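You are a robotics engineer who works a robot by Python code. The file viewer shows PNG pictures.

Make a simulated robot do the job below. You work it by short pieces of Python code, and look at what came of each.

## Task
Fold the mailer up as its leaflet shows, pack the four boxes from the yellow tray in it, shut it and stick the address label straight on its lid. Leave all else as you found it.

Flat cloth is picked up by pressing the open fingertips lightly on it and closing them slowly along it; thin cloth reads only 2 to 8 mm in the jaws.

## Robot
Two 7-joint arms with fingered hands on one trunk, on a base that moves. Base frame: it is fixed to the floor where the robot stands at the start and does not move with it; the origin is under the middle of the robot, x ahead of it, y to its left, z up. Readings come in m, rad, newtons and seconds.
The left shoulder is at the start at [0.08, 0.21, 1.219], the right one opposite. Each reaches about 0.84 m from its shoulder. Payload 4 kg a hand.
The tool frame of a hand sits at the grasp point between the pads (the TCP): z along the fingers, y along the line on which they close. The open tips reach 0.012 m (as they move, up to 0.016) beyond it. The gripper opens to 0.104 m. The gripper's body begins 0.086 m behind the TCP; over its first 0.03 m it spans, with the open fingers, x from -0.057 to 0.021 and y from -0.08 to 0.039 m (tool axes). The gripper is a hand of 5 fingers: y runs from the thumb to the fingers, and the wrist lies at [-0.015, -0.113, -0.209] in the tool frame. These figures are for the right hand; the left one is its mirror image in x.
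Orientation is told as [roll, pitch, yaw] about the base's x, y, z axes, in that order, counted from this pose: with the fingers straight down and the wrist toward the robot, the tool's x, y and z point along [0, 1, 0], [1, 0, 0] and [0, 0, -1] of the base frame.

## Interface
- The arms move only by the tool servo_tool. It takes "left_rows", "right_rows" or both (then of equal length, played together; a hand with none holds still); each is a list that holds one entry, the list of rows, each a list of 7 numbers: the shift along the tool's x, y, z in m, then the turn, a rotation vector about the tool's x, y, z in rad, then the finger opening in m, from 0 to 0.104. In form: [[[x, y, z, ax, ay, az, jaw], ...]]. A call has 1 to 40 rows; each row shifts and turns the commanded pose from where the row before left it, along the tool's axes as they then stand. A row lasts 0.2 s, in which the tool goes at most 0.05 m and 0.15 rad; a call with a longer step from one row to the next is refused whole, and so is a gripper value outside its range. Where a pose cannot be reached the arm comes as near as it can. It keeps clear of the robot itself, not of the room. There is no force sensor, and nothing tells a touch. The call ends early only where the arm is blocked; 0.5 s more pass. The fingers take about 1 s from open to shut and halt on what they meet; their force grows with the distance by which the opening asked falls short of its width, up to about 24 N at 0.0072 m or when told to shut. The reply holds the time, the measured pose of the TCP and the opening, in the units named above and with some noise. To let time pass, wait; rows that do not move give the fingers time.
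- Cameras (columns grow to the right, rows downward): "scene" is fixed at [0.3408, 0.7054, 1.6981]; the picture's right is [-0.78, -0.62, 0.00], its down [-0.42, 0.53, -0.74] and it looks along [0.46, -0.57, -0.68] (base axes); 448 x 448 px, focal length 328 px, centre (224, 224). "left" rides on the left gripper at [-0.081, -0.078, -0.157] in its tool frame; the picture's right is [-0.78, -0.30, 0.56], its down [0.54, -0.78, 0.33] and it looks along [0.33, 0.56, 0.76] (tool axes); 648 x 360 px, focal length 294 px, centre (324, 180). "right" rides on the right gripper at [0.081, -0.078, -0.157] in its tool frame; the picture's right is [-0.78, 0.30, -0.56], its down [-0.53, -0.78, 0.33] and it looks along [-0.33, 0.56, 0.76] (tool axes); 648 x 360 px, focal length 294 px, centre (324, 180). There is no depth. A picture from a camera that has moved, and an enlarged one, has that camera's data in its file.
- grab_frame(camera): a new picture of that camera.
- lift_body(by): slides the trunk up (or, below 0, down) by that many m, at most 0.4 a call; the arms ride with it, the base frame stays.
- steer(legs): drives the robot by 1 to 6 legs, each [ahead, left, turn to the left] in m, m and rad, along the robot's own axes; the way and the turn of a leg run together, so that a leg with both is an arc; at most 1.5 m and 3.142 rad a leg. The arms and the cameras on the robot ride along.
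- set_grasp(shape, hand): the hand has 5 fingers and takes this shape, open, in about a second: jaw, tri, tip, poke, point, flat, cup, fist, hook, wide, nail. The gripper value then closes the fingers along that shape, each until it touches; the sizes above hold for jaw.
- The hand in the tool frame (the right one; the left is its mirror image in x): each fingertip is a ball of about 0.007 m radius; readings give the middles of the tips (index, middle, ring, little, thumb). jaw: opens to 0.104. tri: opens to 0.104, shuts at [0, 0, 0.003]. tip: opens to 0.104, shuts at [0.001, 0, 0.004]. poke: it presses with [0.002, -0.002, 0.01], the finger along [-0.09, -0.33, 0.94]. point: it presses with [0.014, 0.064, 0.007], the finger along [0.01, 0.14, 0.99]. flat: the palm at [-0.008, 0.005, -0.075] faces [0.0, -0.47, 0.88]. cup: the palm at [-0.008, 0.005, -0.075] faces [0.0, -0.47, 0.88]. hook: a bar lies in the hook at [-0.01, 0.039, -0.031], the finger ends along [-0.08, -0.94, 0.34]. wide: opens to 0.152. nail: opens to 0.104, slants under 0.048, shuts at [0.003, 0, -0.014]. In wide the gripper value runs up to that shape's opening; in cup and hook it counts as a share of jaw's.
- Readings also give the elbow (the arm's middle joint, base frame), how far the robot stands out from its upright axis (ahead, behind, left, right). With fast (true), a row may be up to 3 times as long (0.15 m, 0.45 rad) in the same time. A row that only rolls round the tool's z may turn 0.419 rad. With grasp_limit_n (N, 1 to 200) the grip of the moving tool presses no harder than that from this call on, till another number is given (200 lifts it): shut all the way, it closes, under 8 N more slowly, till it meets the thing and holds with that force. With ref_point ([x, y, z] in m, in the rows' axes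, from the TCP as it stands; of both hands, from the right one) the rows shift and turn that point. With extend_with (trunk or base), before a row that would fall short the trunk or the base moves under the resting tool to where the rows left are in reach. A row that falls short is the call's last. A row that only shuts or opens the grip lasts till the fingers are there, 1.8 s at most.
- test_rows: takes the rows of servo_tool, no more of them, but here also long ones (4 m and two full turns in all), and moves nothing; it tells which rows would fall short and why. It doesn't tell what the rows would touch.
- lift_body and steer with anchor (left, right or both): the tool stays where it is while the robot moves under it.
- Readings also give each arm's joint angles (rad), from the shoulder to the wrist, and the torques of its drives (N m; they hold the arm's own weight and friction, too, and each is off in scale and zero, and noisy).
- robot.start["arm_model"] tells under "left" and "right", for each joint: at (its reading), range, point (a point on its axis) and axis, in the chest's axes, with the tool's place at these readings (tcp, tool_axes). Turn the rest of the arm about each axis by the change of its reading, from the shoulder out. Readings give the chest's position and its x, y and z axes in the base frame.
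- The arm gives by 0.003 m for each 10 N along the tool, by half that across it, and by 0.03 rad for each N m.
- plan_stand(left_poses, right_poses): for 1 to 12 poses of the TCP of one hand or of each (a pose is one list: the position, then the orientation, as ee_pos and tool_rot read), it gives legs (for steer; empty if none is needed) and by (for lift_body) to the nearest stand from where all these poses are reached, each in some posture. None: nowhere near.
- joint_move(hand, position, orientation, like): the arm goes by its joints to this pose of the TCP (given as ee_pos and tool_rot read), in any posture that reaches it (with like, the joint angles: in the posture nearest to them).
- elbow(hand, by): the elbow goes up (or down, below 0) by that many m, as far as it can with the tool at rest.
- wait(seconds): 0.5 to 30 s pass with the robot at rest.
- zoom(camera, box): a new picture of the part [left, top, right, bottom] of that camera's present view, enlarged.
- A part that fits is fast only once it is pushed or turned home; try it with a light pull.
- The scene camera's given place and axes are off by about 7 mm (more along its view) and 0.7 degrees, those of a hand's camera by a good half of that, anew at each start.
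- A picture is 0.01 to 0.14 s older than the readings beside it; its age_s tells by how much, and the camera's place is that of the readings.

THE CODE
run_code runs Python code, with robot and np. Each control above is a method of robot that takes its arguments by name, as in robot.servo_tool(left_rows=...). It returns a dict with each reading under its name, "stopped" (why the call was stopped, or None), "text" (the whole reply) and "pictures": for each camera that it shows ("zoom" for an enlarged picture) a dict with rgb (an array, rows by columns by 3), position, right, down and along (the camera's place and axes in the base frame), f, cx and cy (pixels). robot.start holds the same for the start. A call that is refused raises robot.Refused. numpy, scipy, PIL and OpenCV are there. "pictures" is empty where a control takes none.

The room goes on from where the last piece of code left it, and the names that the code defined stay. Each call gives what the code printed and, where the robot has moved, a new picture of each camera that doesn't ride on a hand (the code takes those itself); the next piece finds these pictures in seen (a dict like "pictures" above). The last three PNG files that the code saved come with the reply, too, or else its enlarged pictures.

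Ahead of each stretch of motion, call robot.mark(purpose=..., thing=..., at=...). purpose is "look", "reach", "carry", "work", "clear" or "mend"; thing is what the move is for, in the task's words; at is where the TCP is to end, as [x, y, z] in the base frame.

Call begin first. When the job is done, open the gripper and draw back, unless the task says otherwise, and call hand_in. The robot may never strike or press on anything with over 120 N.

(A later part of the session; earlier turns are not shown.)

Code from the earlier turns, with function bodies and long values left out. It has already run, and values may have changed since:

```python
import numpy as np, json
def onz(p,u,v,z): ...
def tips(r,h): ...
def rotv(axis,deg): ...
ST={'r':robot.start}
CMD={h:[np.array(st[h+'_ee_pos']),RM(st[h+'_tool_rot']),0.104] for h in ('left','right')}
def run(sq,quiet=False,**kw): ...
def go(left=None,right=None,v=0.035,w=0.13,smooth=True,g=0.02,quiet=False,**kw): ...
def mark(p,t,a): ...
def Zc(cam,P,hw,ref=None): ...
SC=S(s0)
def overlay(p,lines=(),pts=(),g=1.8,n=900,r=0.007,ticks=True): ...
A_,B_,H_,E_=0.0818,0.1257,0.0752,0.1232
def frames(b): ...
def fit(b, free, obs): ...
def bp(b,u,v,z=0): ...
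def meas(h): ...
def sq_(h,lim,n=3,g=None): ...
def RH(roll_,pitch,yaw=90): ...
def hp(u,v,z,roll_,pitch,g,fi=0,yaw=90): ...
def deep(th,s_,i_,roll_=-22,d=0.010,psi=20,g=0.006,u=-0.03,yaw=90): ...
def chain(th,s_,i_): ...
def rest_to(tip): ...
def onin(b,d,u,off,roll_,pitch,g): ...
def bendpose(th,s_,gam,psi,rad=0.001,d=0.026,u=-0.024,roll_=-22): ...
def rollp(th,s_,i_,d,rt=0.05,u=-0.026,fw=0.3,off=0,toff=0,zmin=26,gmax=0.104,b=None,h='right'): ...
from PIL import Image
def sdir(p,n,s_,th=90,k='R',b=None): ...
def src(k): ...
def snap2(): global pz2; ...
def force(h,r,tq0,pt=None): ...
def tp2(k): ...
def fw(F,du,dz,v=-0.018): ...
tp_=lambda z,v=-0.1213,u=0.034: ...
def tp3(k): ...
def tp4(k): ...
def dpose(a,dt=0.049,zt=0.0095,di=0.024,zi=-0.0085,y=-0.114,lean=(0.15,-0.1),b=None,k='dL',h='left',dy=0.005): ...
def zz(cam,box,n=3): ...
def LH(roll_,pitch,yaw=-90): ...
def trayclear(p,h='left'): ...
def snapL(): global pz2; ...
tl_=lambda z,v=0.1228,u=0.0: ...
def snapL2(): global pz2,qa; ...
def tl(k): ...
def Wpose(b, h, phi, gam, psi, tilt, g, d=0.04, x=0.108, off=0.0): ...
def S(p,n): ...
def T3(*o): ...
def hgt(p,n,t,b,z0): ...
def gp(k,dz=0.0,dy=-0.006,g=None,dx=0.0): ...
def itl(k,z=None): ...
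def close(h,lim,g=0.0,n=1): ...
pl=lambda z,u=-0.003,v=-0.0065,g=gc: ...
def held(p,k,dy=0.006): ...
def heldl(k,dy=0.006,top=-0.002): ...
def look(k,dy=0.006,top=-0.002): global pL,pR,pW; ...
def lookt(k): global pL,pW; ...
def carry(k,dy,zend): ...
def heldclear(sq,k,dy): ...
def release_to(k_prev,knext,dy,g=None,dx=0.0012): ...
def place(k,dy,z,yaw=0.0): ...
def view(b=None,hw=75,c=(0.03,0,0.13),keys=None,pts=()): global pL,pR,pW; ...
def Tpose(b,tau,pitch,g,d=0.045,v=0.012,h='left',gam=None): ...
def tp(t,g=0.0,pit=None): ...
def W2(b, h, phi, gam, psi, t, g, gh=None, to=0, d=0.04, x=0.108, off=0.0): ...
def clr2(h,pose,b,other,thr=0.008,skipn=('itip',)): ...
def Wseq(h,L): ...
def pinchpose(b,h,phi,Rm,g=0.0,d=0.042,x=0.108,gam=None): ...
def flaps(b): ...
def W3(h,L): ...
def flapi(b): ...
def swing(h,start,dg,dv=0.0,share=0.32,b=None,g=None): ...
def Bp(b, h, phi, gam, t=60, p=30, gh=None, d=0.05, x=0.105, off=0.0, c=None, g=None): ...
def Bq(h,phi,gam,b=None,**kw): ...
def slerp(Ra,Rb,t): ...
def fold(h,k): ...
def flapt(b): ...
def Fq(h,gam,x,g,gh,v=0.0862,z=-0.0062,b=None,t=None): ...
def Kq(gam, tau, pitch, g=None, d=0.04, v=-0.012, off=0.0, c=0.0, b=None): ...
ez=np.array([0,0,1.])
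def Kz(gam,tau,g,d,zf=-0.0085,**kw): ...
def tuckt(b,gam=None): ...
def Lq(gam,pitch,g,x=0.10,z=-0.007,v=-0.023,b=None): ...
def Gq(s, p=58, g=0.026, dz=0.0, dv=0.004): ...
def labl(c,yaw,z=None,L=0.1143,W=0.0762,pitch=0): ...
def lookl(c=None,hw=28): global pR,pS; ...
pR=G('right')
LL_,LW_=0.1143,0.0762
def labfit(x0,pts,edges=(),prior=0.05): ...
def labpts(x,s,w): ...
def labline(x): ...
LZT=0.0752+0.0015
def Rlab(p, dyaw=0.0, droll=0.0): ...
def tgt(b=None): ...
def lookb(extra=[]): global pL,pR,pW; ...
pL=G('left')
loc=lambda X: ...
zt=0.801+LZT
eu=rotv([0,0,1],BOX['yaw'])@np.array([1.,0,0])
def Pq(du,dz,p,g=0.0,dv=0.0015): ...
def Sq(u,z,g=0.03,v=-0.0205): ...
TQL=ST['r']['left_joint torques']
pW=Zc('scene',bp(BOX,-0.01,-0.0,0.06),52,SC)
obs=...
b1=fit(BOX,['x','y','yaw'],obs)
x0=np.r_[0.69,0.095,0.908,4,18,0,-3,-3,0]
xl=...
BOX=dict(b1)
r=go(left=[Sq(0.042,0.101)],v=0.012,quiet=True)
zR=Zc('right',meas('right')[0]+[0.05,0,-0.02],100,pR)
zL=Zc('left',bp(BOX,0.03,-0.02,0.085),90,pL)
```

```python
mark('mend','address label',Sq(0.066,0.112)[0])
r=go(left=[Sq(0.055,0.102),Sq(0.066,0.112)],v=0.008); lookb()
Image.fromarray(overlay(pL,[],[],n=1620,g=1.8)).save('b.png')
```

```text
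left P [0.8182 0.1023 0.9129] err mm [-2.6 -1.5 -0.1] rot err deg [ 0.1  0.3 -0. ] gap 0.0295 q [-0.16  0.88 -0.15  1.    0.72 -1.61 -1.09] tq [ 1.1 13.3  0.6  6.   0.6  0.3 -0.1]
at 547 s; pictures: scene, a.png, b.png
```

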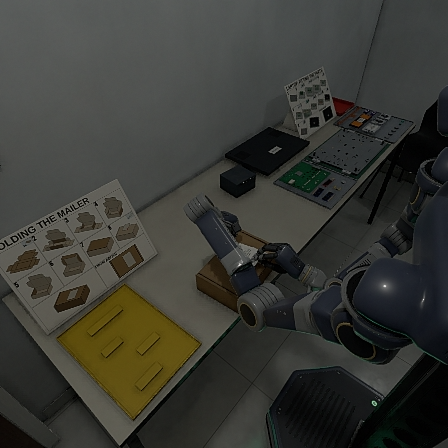

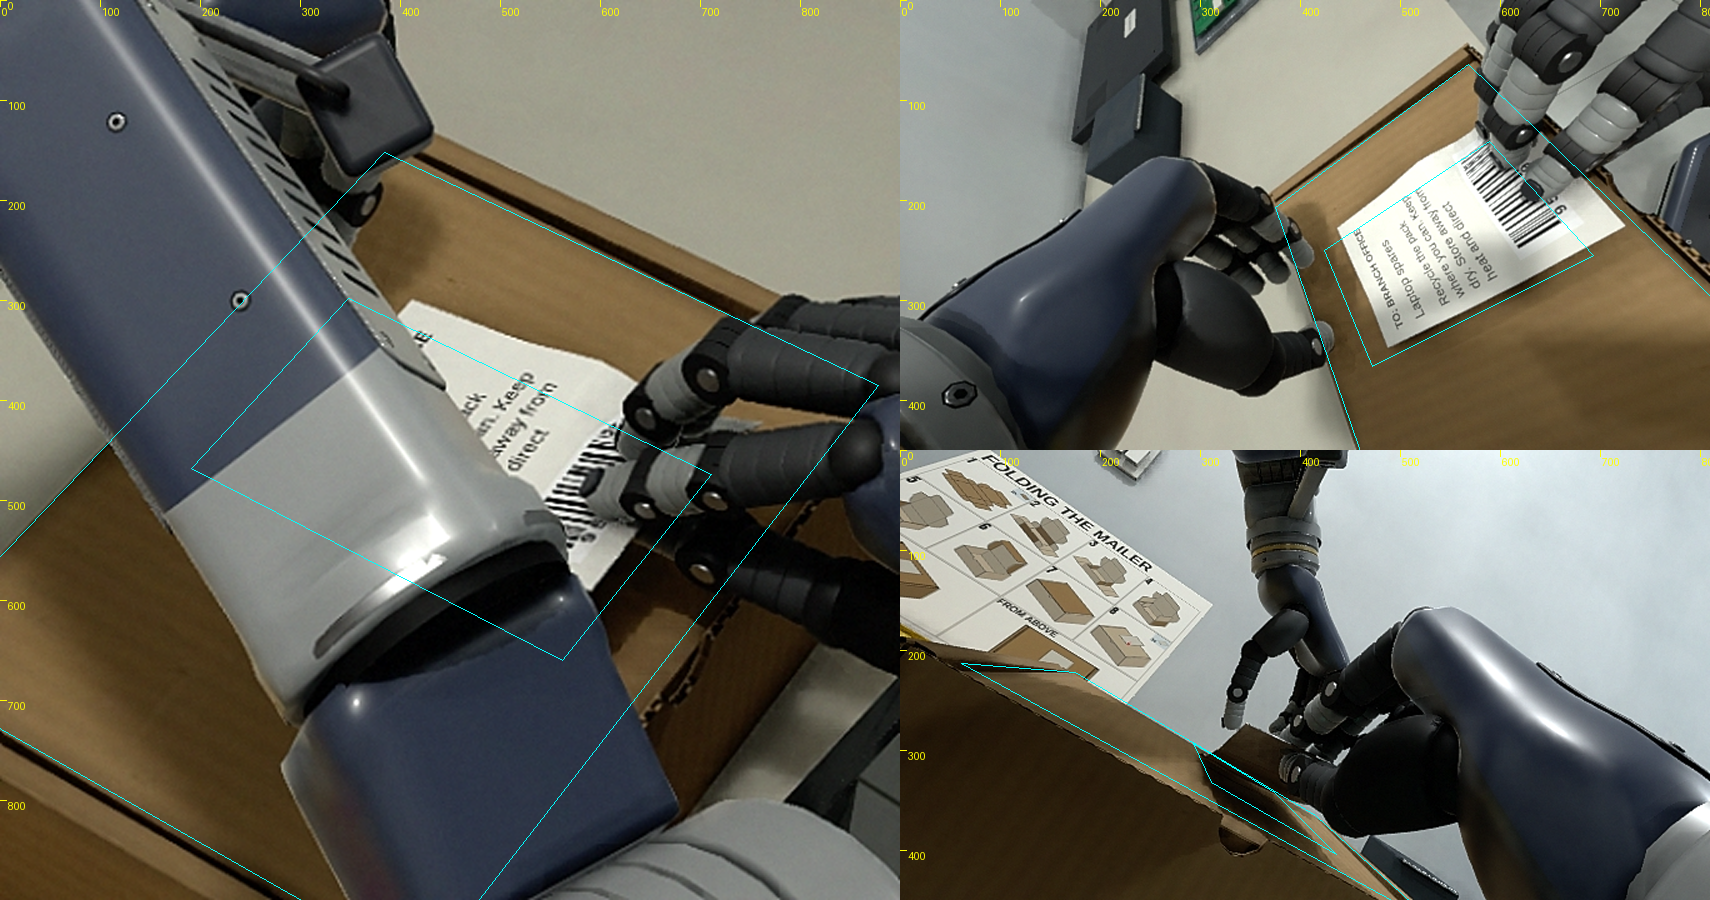

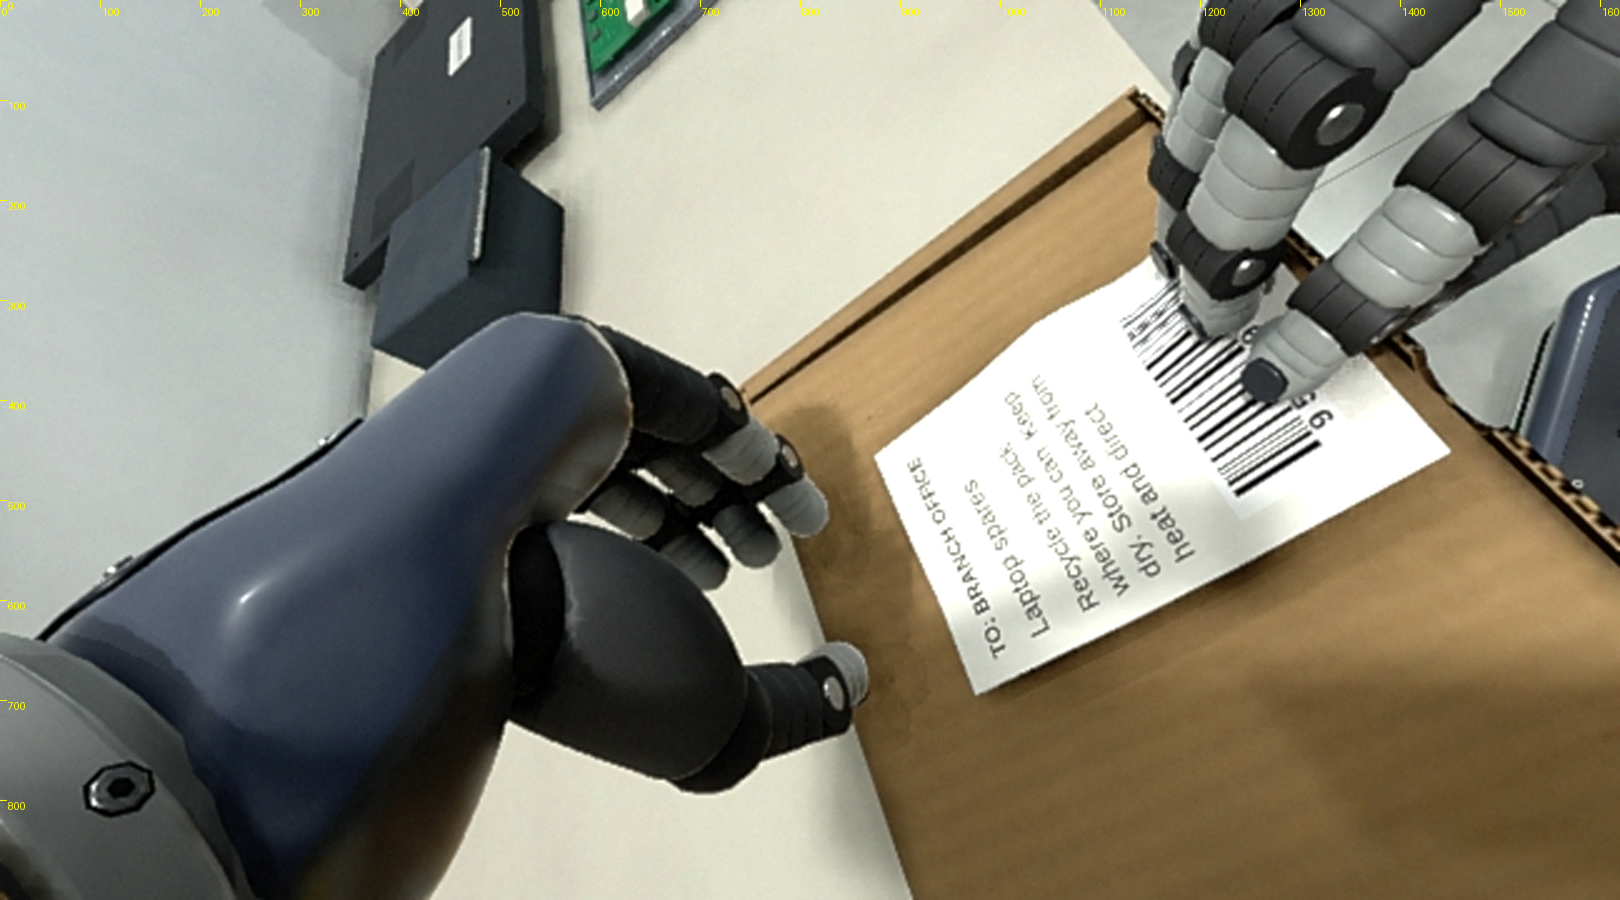

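```python
zR=Zc('right',meas('right')[0]+[0.05,0,-0.02],100,pR); pW=Zc('scene',bp(BOX,0,-0.02,0.085),36,SC)
Image.fromarray(overlay(zR,[],[],n=1620,g=3.0)).save('a.png')
def lidfix(p_,n,hinge,front,right):
    f=lambda pts:np.array([loc(onz(p_,u*S(p_,n),v*S(p_,n),zt))[:2] for u,v in pts]); return f(hinge),f(front),f(right)
print(lidfix(pL,1620,((800,560),(855,725),(913,899)),((1487,440),(1619,567),(1160,125)),((752,405),(1140,125))))
print([loc(onz(pL,u*S(pL,1620),v*S(pL,1620),zt+0.0005)).tolist() for u,v in ((976,694),(874,457))])
```

```text
(array([[ 0.0811, -0.0497],
       [ 0.0818,  0.0051],
       [ 0.0824,  0.0498]]), array([[-0.0799,  0.0139],
       [-0.0795,  0.0443],
       [-0.0816, -0.1079]]), array([[ 0.0786, -0.1166],
       [-0.078 , -0.1126]]))
[[0.0445, 0.0127, 0.0772], [0.0431, -0.0665, 0.0772]]
at 547 s; pictures: a.png
```

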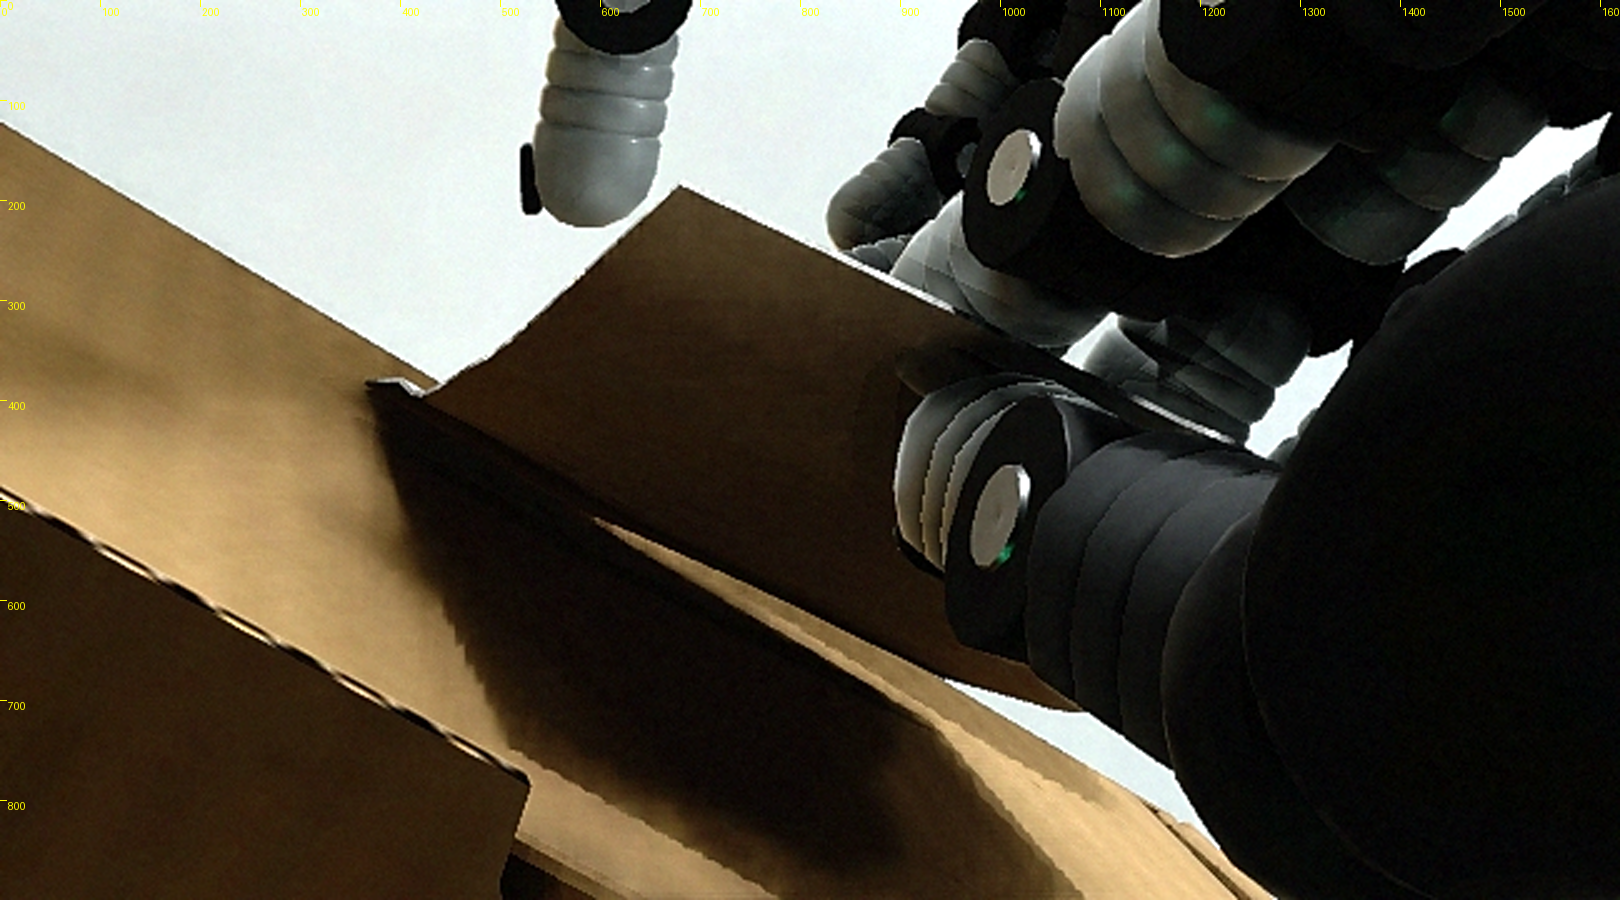

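```python
x0=np.r_[0.69,0.095,0.91,4,22,-5,-3,-10,0]
xl=labfit(x0,[(zR,1620,681,186,0,1),(zR,1620,366,384,LL_,1),(pW,900,412,300,LL_,-1),(pW,900,588,592,0,1),(pL,1620,976,694,LL_,1),(pL,1620,874,457,LL_,-1),(pL,1620,1450,451,0,1)],[(zR,1620,940,303,(0,1),(0,-1)),(zR,1620,1240,442,(0,1),(0,-1)),(zR,1620,580,275,(0,1),(LL_/3,1)),(pL,1620,1368,356,(0,1),(0,-1)),(pL,1620,1145,260,(0,-1),(LL_/3,-1)),(pL,1620,1190,590,(LL_/3,1),(LL_*2/3,1)),(pL,1620,1000,352,(LL_/3,-1),(LL_*2/3,-1))])
print([loc(labpts(xl,s,w*LW_/2)).tolist() for s,w in ((0,1),(0,-1),(LL_,1),(LL_,-1))],loc(meas('right')[0]))
e=labpts(xl,LL_,LW_/2)-labpts(xl,LL_,-LW_/2); print('edge yaw',np.degrees(np.arctan2(-e[0],e[1]))-BOX['yaw'],'roll',np.degrees(np.arcsin(e[2]/LW_)))
Image.fromarray(np.vstack([overlay(zR,labline(xl),[],n=1296,g=3.0),overlay(pL,labline(xl),[],n=1296,g=1.6)])).save('a.png')
```

```text
[  0.6888   0.0977   0.9125  -1.4383  26.9131  -6.2645 -18.2619   6.4689   0.    ] res 3.98
[[-0.0642, 0.0211, 0.1078], [-0.0679, -0.0547, 0.1152], [0.0439, 0.0125, 0.0748], [0.0401, -0.0633, 0.0822]] [-0.0571 -0.0147  0.1142]
edge yaw -2.8367553258433835 roll -5.583770310484929
at 547 s; pictures: a.png
```

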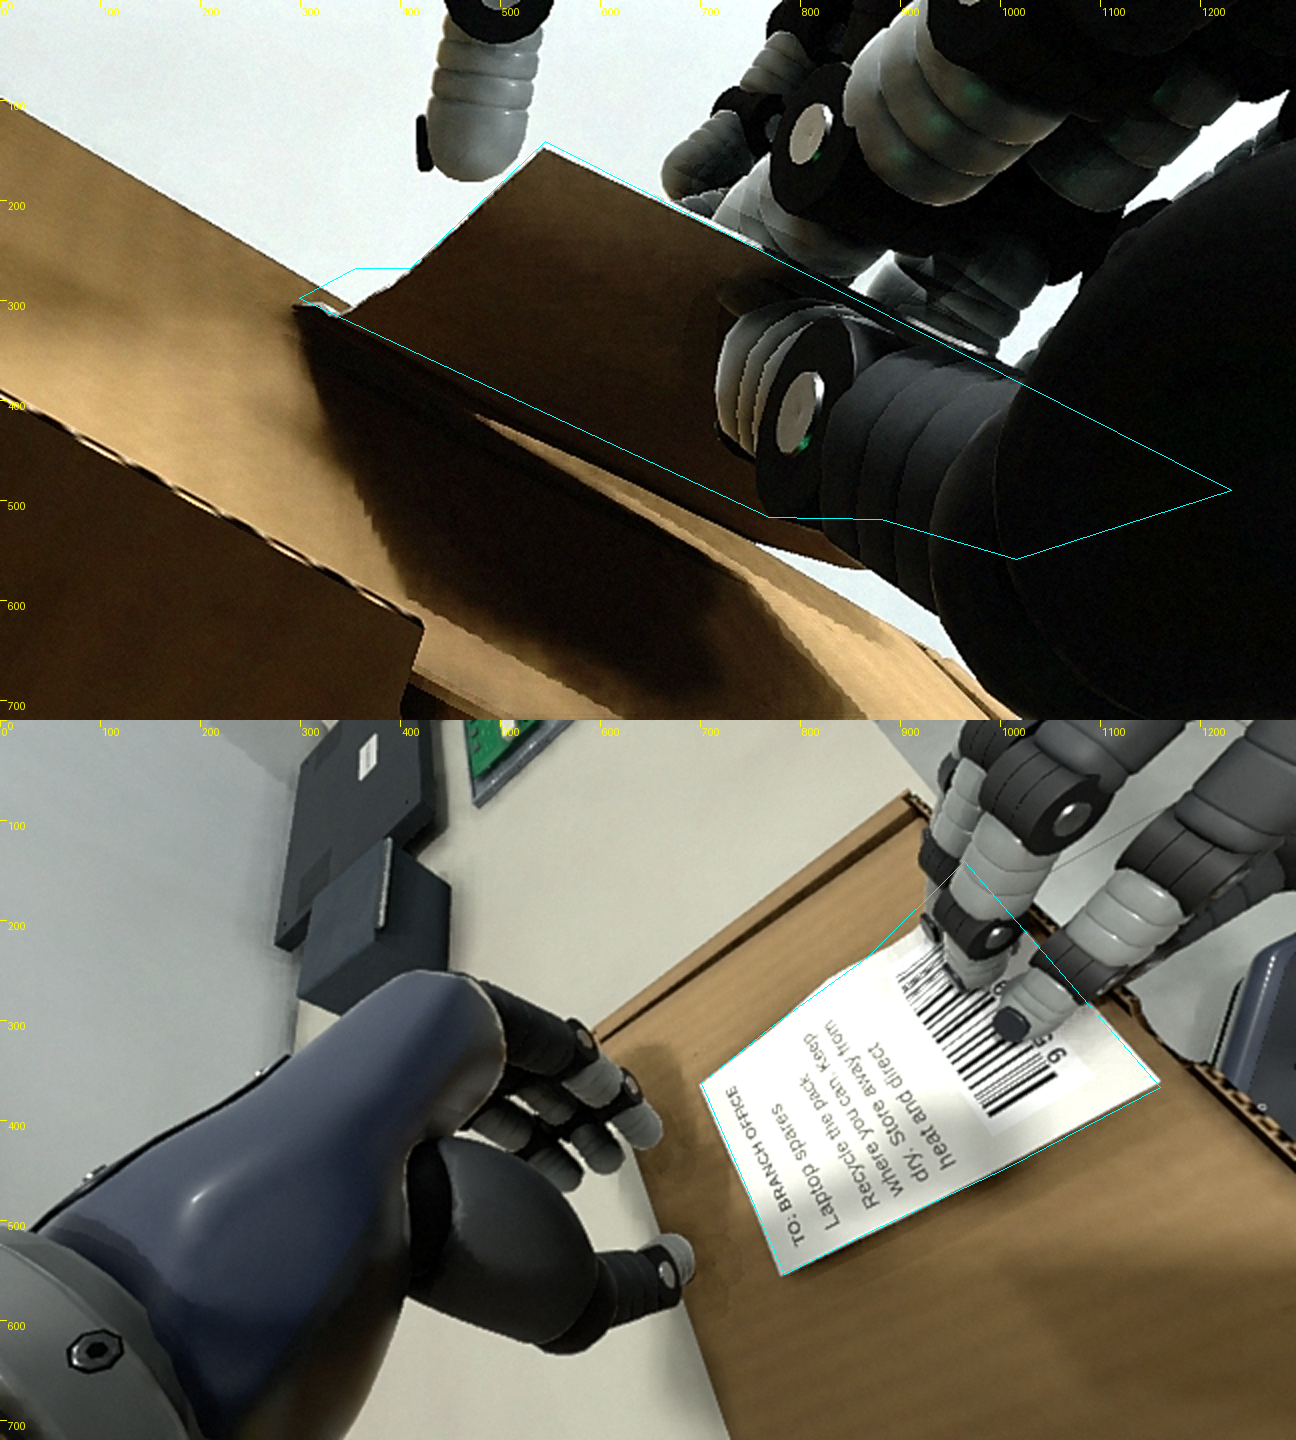

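```python
eu=rotv([0,0,1],BOX['yaw'])@np.array([1.,0,0]); ev=np.cross(ez,eu)
P,Rm,_=CMD['right']; R2=rotv(ez,1.9)@rotv(eu,5.6)@Rm
E=(P+0.013*eu-0.0025*ev-0.006*ez,R2,0.0); print(clr2('right',E,BOX,meas('left'),thr=0.01,skipn=()))
mark('carry','address label',E[0]); r=go(right=[(P+0.007*eu-0.001*ev+0.001*ez,slerp(Rm,R2,0.8),0.0),E],v=0.004,w=0.03); lookb()
zR=Zc('right',meas('right')[0]+[0.05,0,-0.02],100,pR)
Image.fromarray(overlay(pL,[],[],n=1620,g=1.8)).save('b.png'); Image.fromarray(overlay(zR,[],[],n=1620,g=3.0)).save('c.png')
```

```text
lid:tip_ 9 
right P [0.7099 0.0992 0.9098] err mm [0.2 0.1 0.6] rot err deg [ 0.1 -0.4  0.1] gap 0.0 q [ 1.13  0.48 -2.43  1.63  1.51  1.23 -1.09] tq [ 0.3  1.7  1.3  4.3 -0.7  0.7  0. ]
at 549 s; pictures: scene, a.png, b.png, c.png
```

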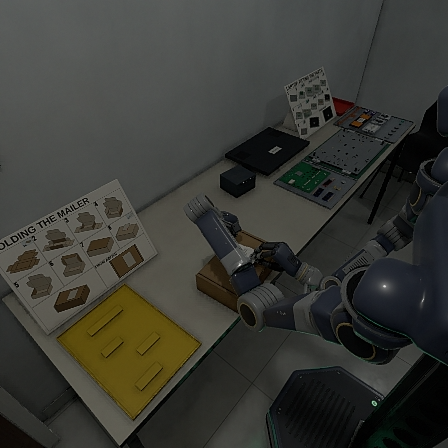

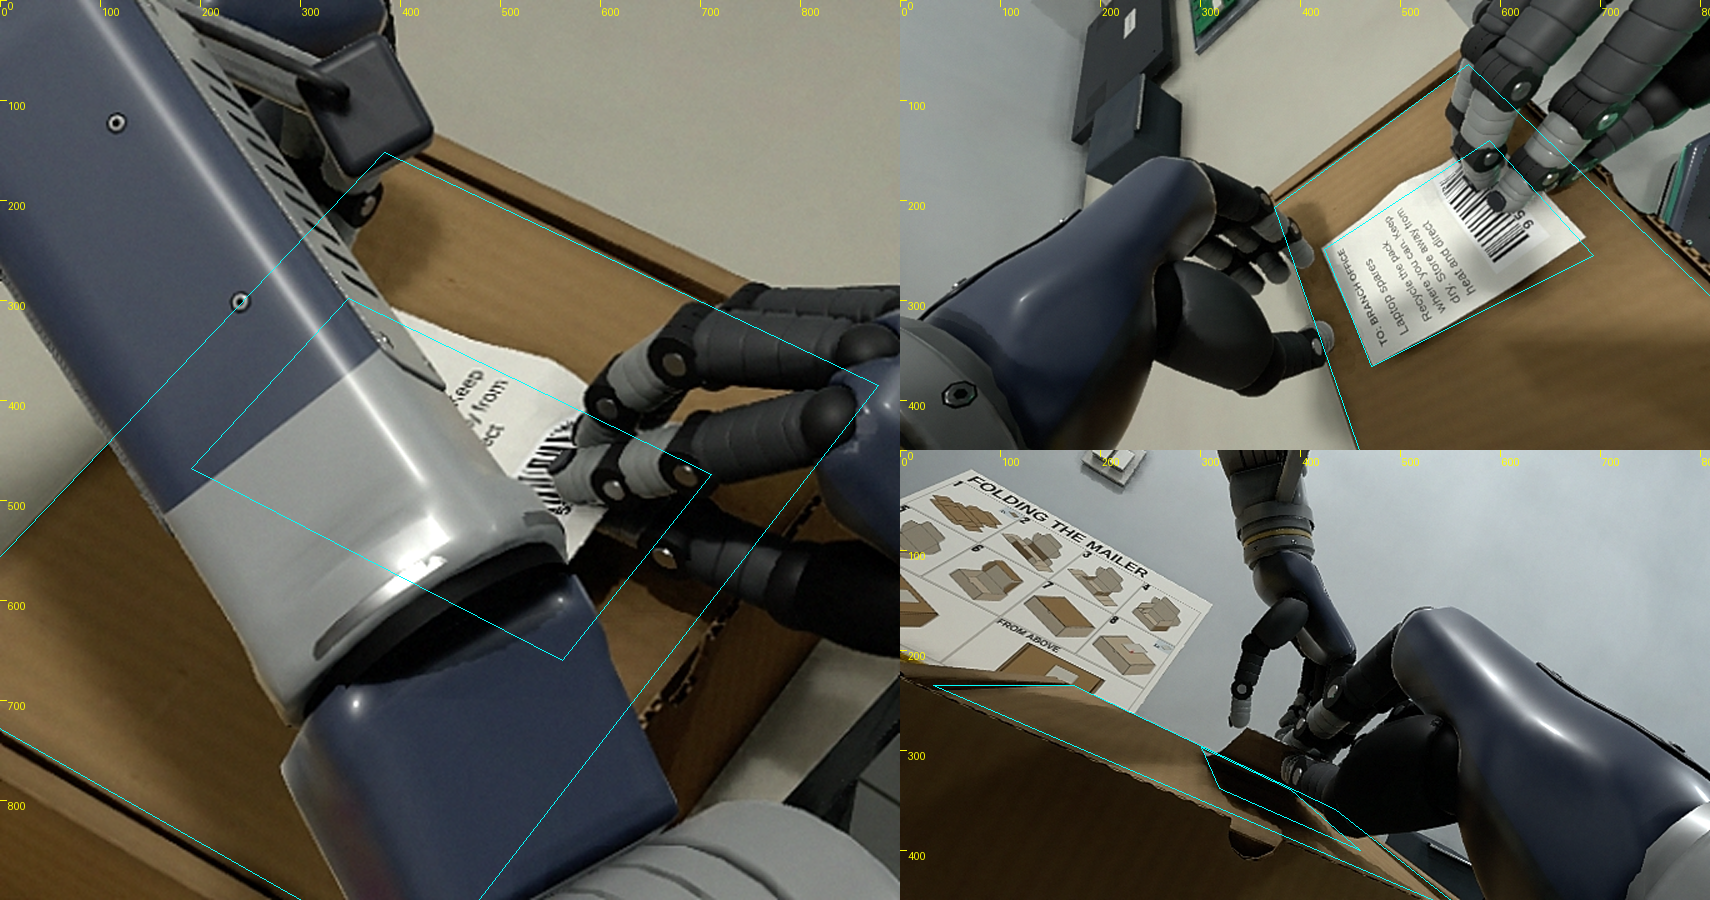

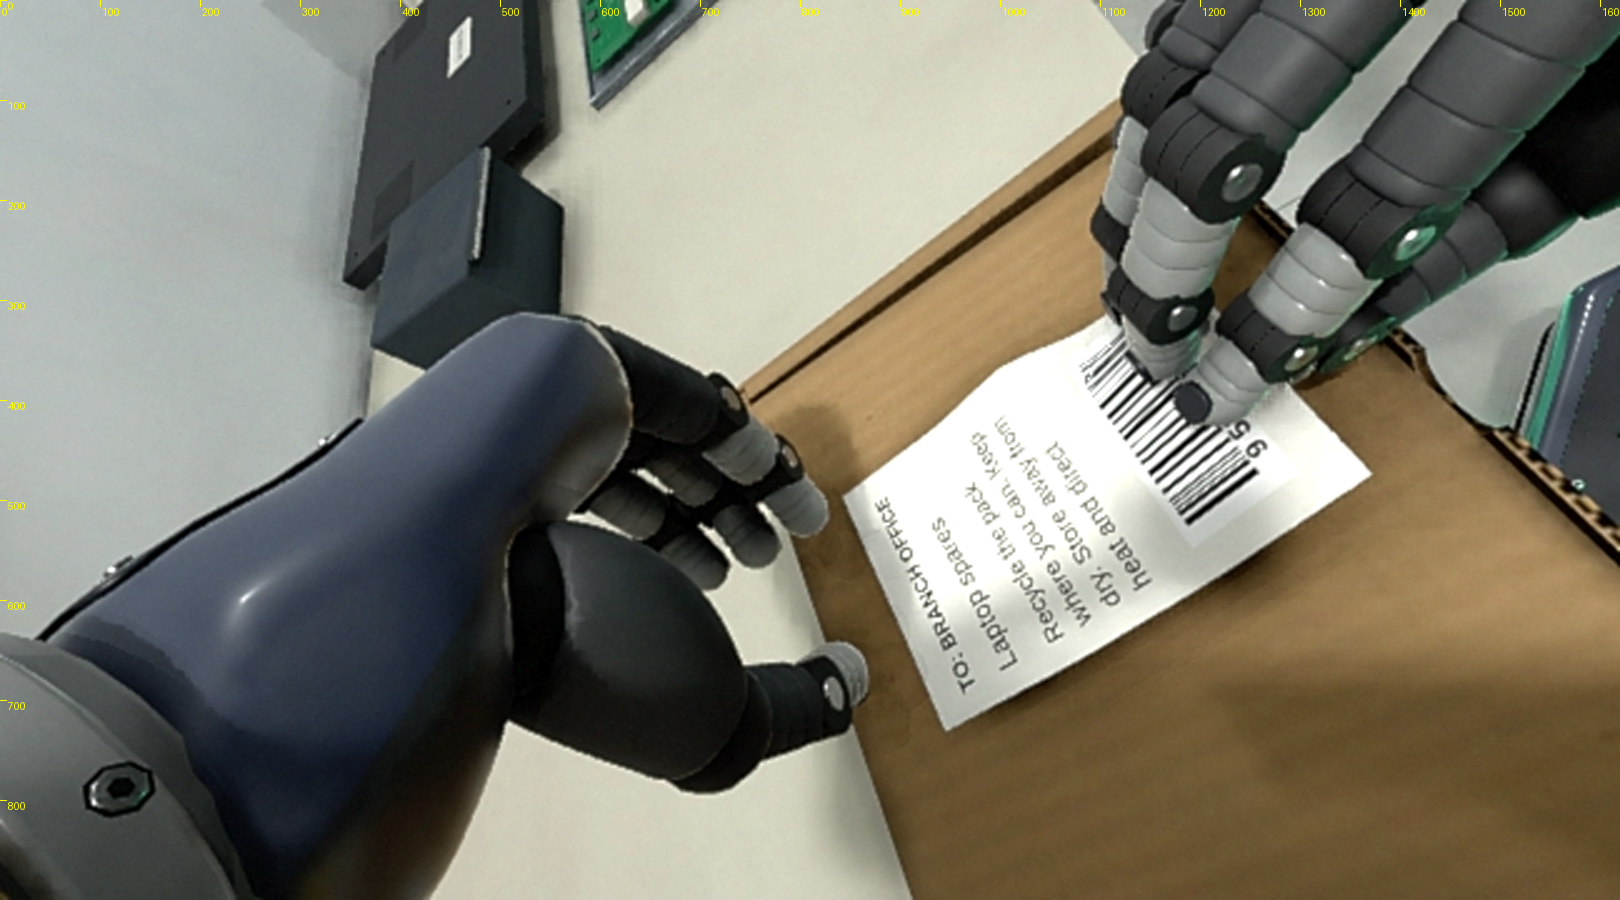

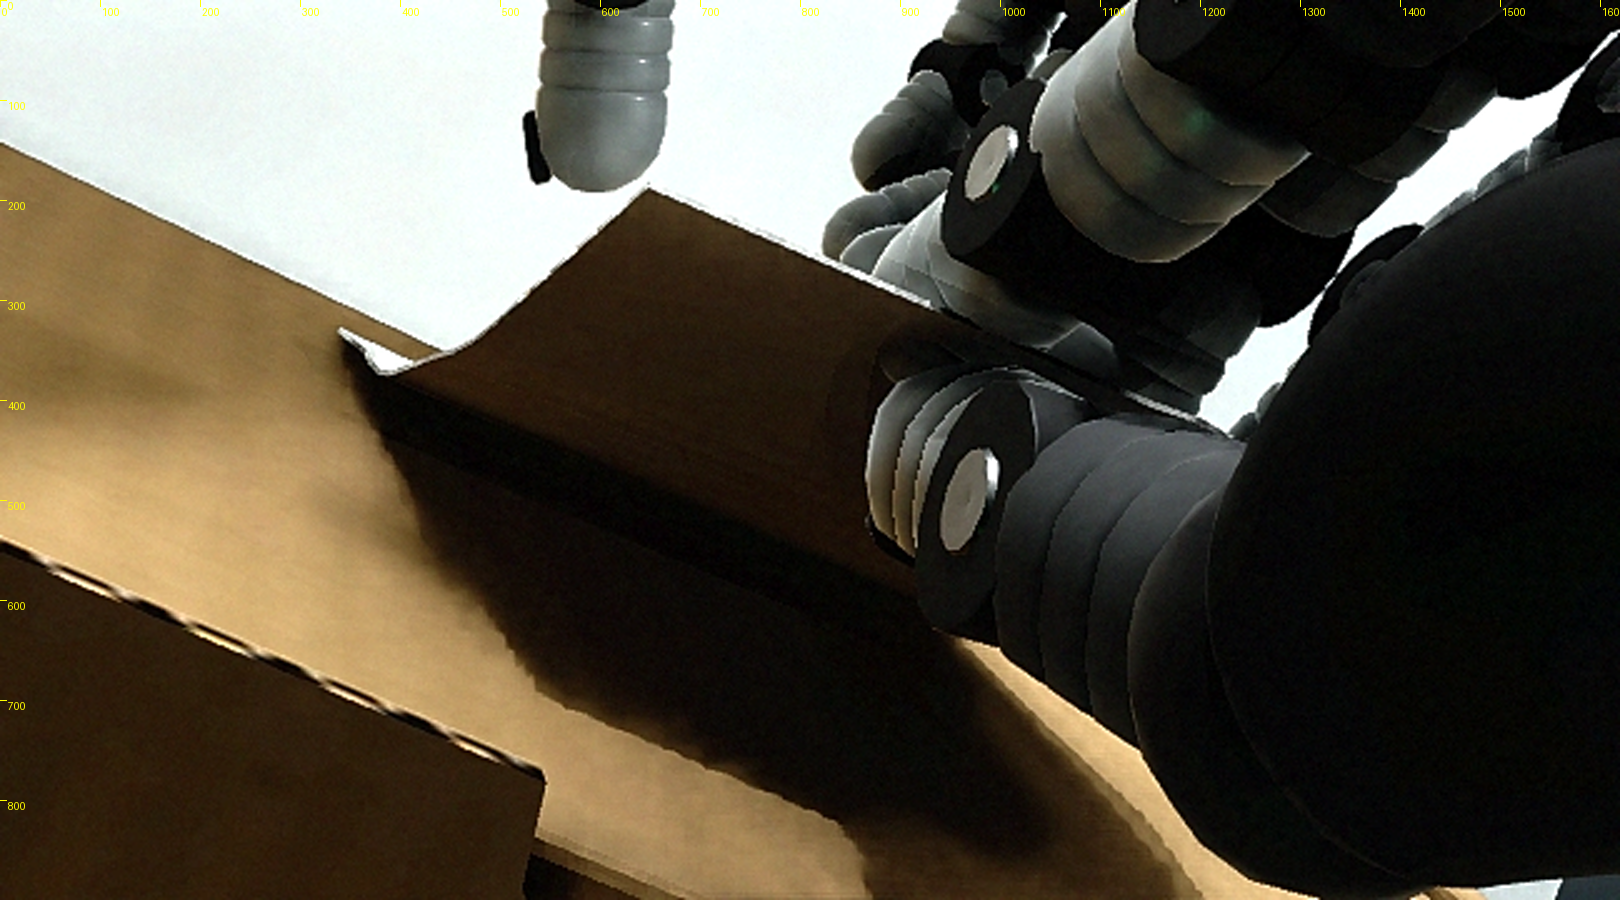

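```python
c=np.array([loc(onz(pL,u*S(pL,1620),v*S(pL,1620),zt+0.0005)) for u,v in ((947,731),(843,495))]); print(c,np.degrees(np.arctan2(-(c[0,0]-c[1,0]),c[0,1]-c[1,1])))
print(loc(T3((pL,1620,1372,474),(zR,1620,648,186))),loc(T3((pL,1620,947,731),(zR,1620,340,330))))
print(lidfix(pL,1620,((800,560),(855,725),(913,899)),((1487,440),(1619,567),(1255,215)),((752,405),(1110,148))))
```

```text
[[ 0.0561  0.0178  0.0772]
 [ 0.058  -0.0609  0.0772]] 1.3829839689204966
[0.6986 0.1327 0.906 ] [0.0009, 0.0009]
[0.809  0.1411 0.876 ] [0.0002, 0.0002]
[-0.0538  0.0174  0.105 ] [0.0569 0.0176 0.075 ]
(array([[ 0.0809, -0.0495],
       [ 0.0817,  0.0052],
       [ 0.0823,  0.0498]]), array([[-0.0798,  0.014 ],
       [-0.0794,  0.0443],
       [-0.0812, -0.0629]]), array([[ 0.0785, -0.1164],
       [-0.0677, -0.1122]]))
at 549 s; pictures: none, as the robot has not moved
```

```python
P,Rm,_=CMD['right']; Cf=bp(BOX,0.057,-0.021,LZT); Rz=rotv(ez,-1.1)
E=[Cf+Rz@(P-Cf),Rz@rotv(eu,1.0)@Rm,0.0]
mark('work','address label',Sq(0.040,0.0835)[0])
lp=[Sq(u,z) for u,z in ((0.056,0.111),(0.045,0.106),(0.041,0.099),(0.0405,0.093),(0.0405,0.088),(0.0405,0.085),(0.0405,0.0835))]
rp=[[P+(E[0]-P)*t,slerp(Rm,E[1],t),0.0] for t in (0.5,1,1,1,1,1,1)]
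r=run({'left':[list(q) for q in lp],'right':rp}); print(force('left',r,TQL))
mark('clear','address label',CMD['right'][0]-0.035*eu)
r=close('right',10,0.017); lookb()
Image.fromarray(overlay(pL,[],[],n=1620,g=1.8)).save('b.png')
```

```text
left P [0.7941 0.0988 0.8895] err mm [-1.3 -3.1  5. ] rot err deg [-0.1  0.1 -0. ] gap 0.0299 q [-0.16  0.77 -0.16  1.12  0.71 -1.59 -1.08] tq [ 0.4  8.9 -0.8  3.2 -0.2  0.2 -0.1]
right P [0.7104 0.1019 0.9098] err mm [0.8 0.8 0.6] rot err deg [-0.  -0.3 -0.1] gap 0.0 q [ 1.13  0.45 -2.42  1.62  1.51  1.24 -1.09] tq [-0.1  1.4  1.   4.6 -0.8  0.6  0. ]
(array([-0.3,  1.1,  9.3]), array([0.1823]))
gap 0.0223 [[0.0056, 0.0152, 0.0044], [-0.0109, 0.0155, 0.0041], [-0.0268, 0.0154, -0.0006], [-0.043, 0.0184, -0.0113], [-0.0002, -0.0226, 0.0037]] [0.0011 0.0009 0.0005]
at 552 s; pictures: scene, a.png, b.png
```

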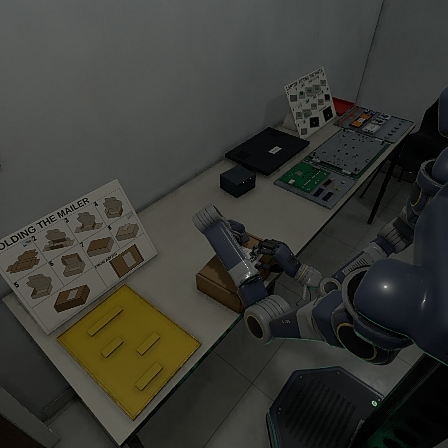

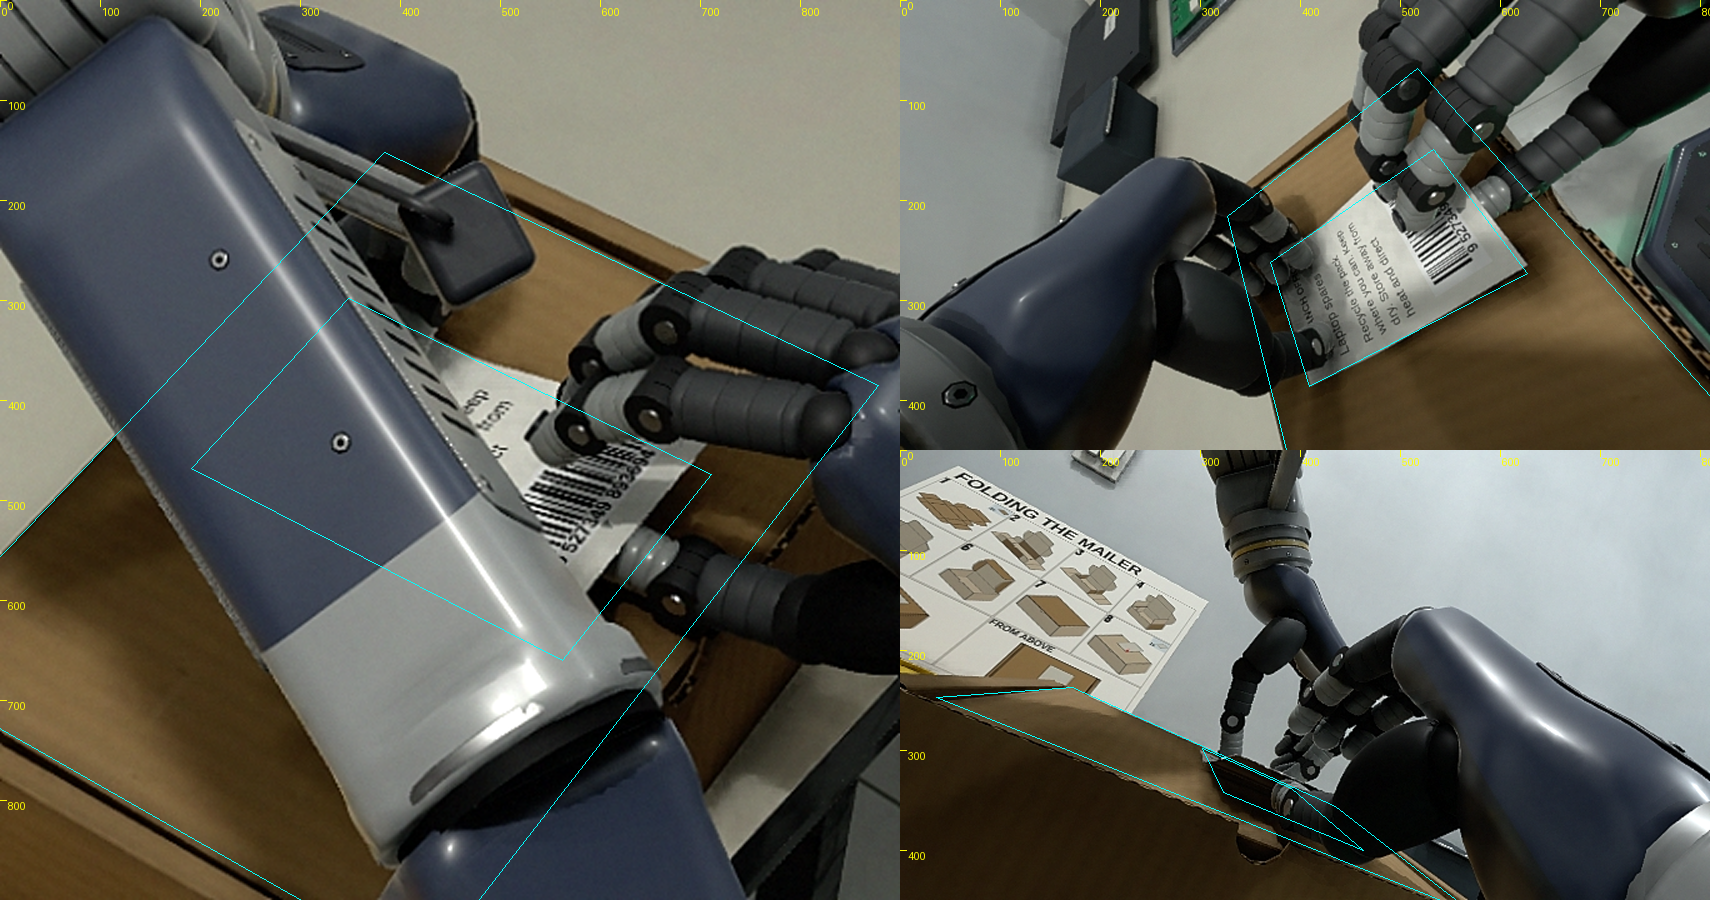

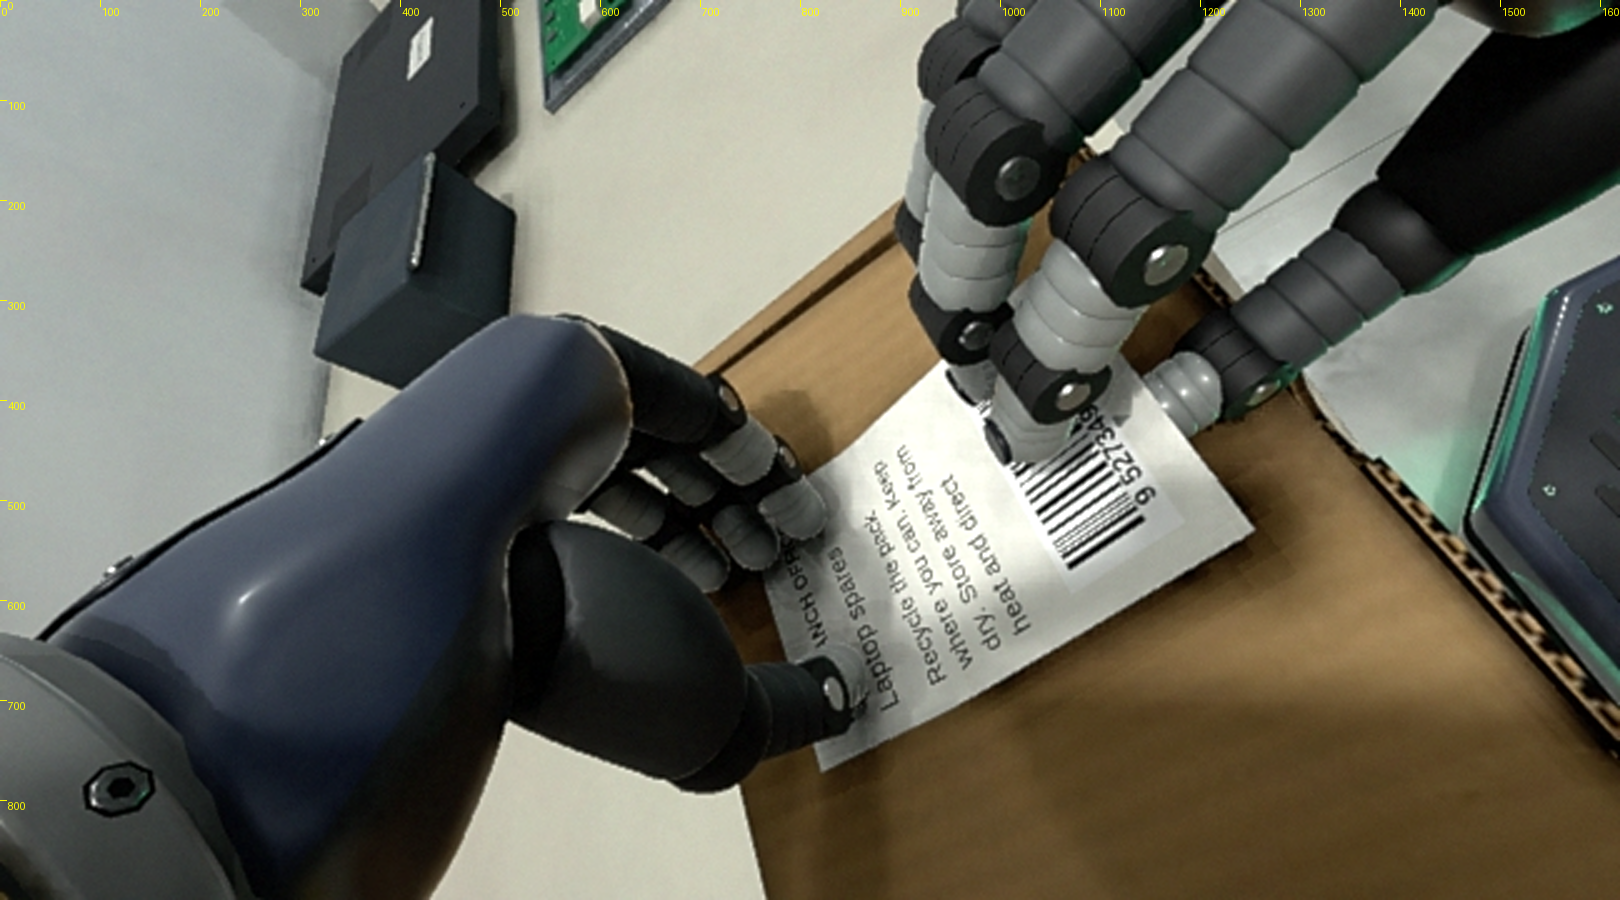

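```python
P,Rm,g=CMD['right']
rp=[(P+0.005*ez-0.002*eu,Rm,g),(P+0.007*ez-0.012*eu,Rm,g),(P+0.009*ez-0.026*eu,Rm,g)]
r=run({'right':[list(q) for q in rp]}); print(r['right_fingertips']); lookb()
```

```text
right P [0.6857 0.0984 0.9159] err mm [ 2.  -0.7 -2.3] rot err deg [ 0.  -0.3  0.1] gap 0.0194 q [ 1.16  0.48 -2.52  1.68  1.52  1.32 -1.13] tq [ 0.4  1.9  0.5  4.9 -0.9  0.8  0. ]
[[0.0056, 0.0152, 0.0044], [-0.0109, 0.0155, 0.0041], [-0.0268, 0.0154, -0.0006], [-0.043, 0.0184, -0.0113], [0.0014, -0.0194, 0.0032]]
at 554 s; pictures: scene, a.png
```

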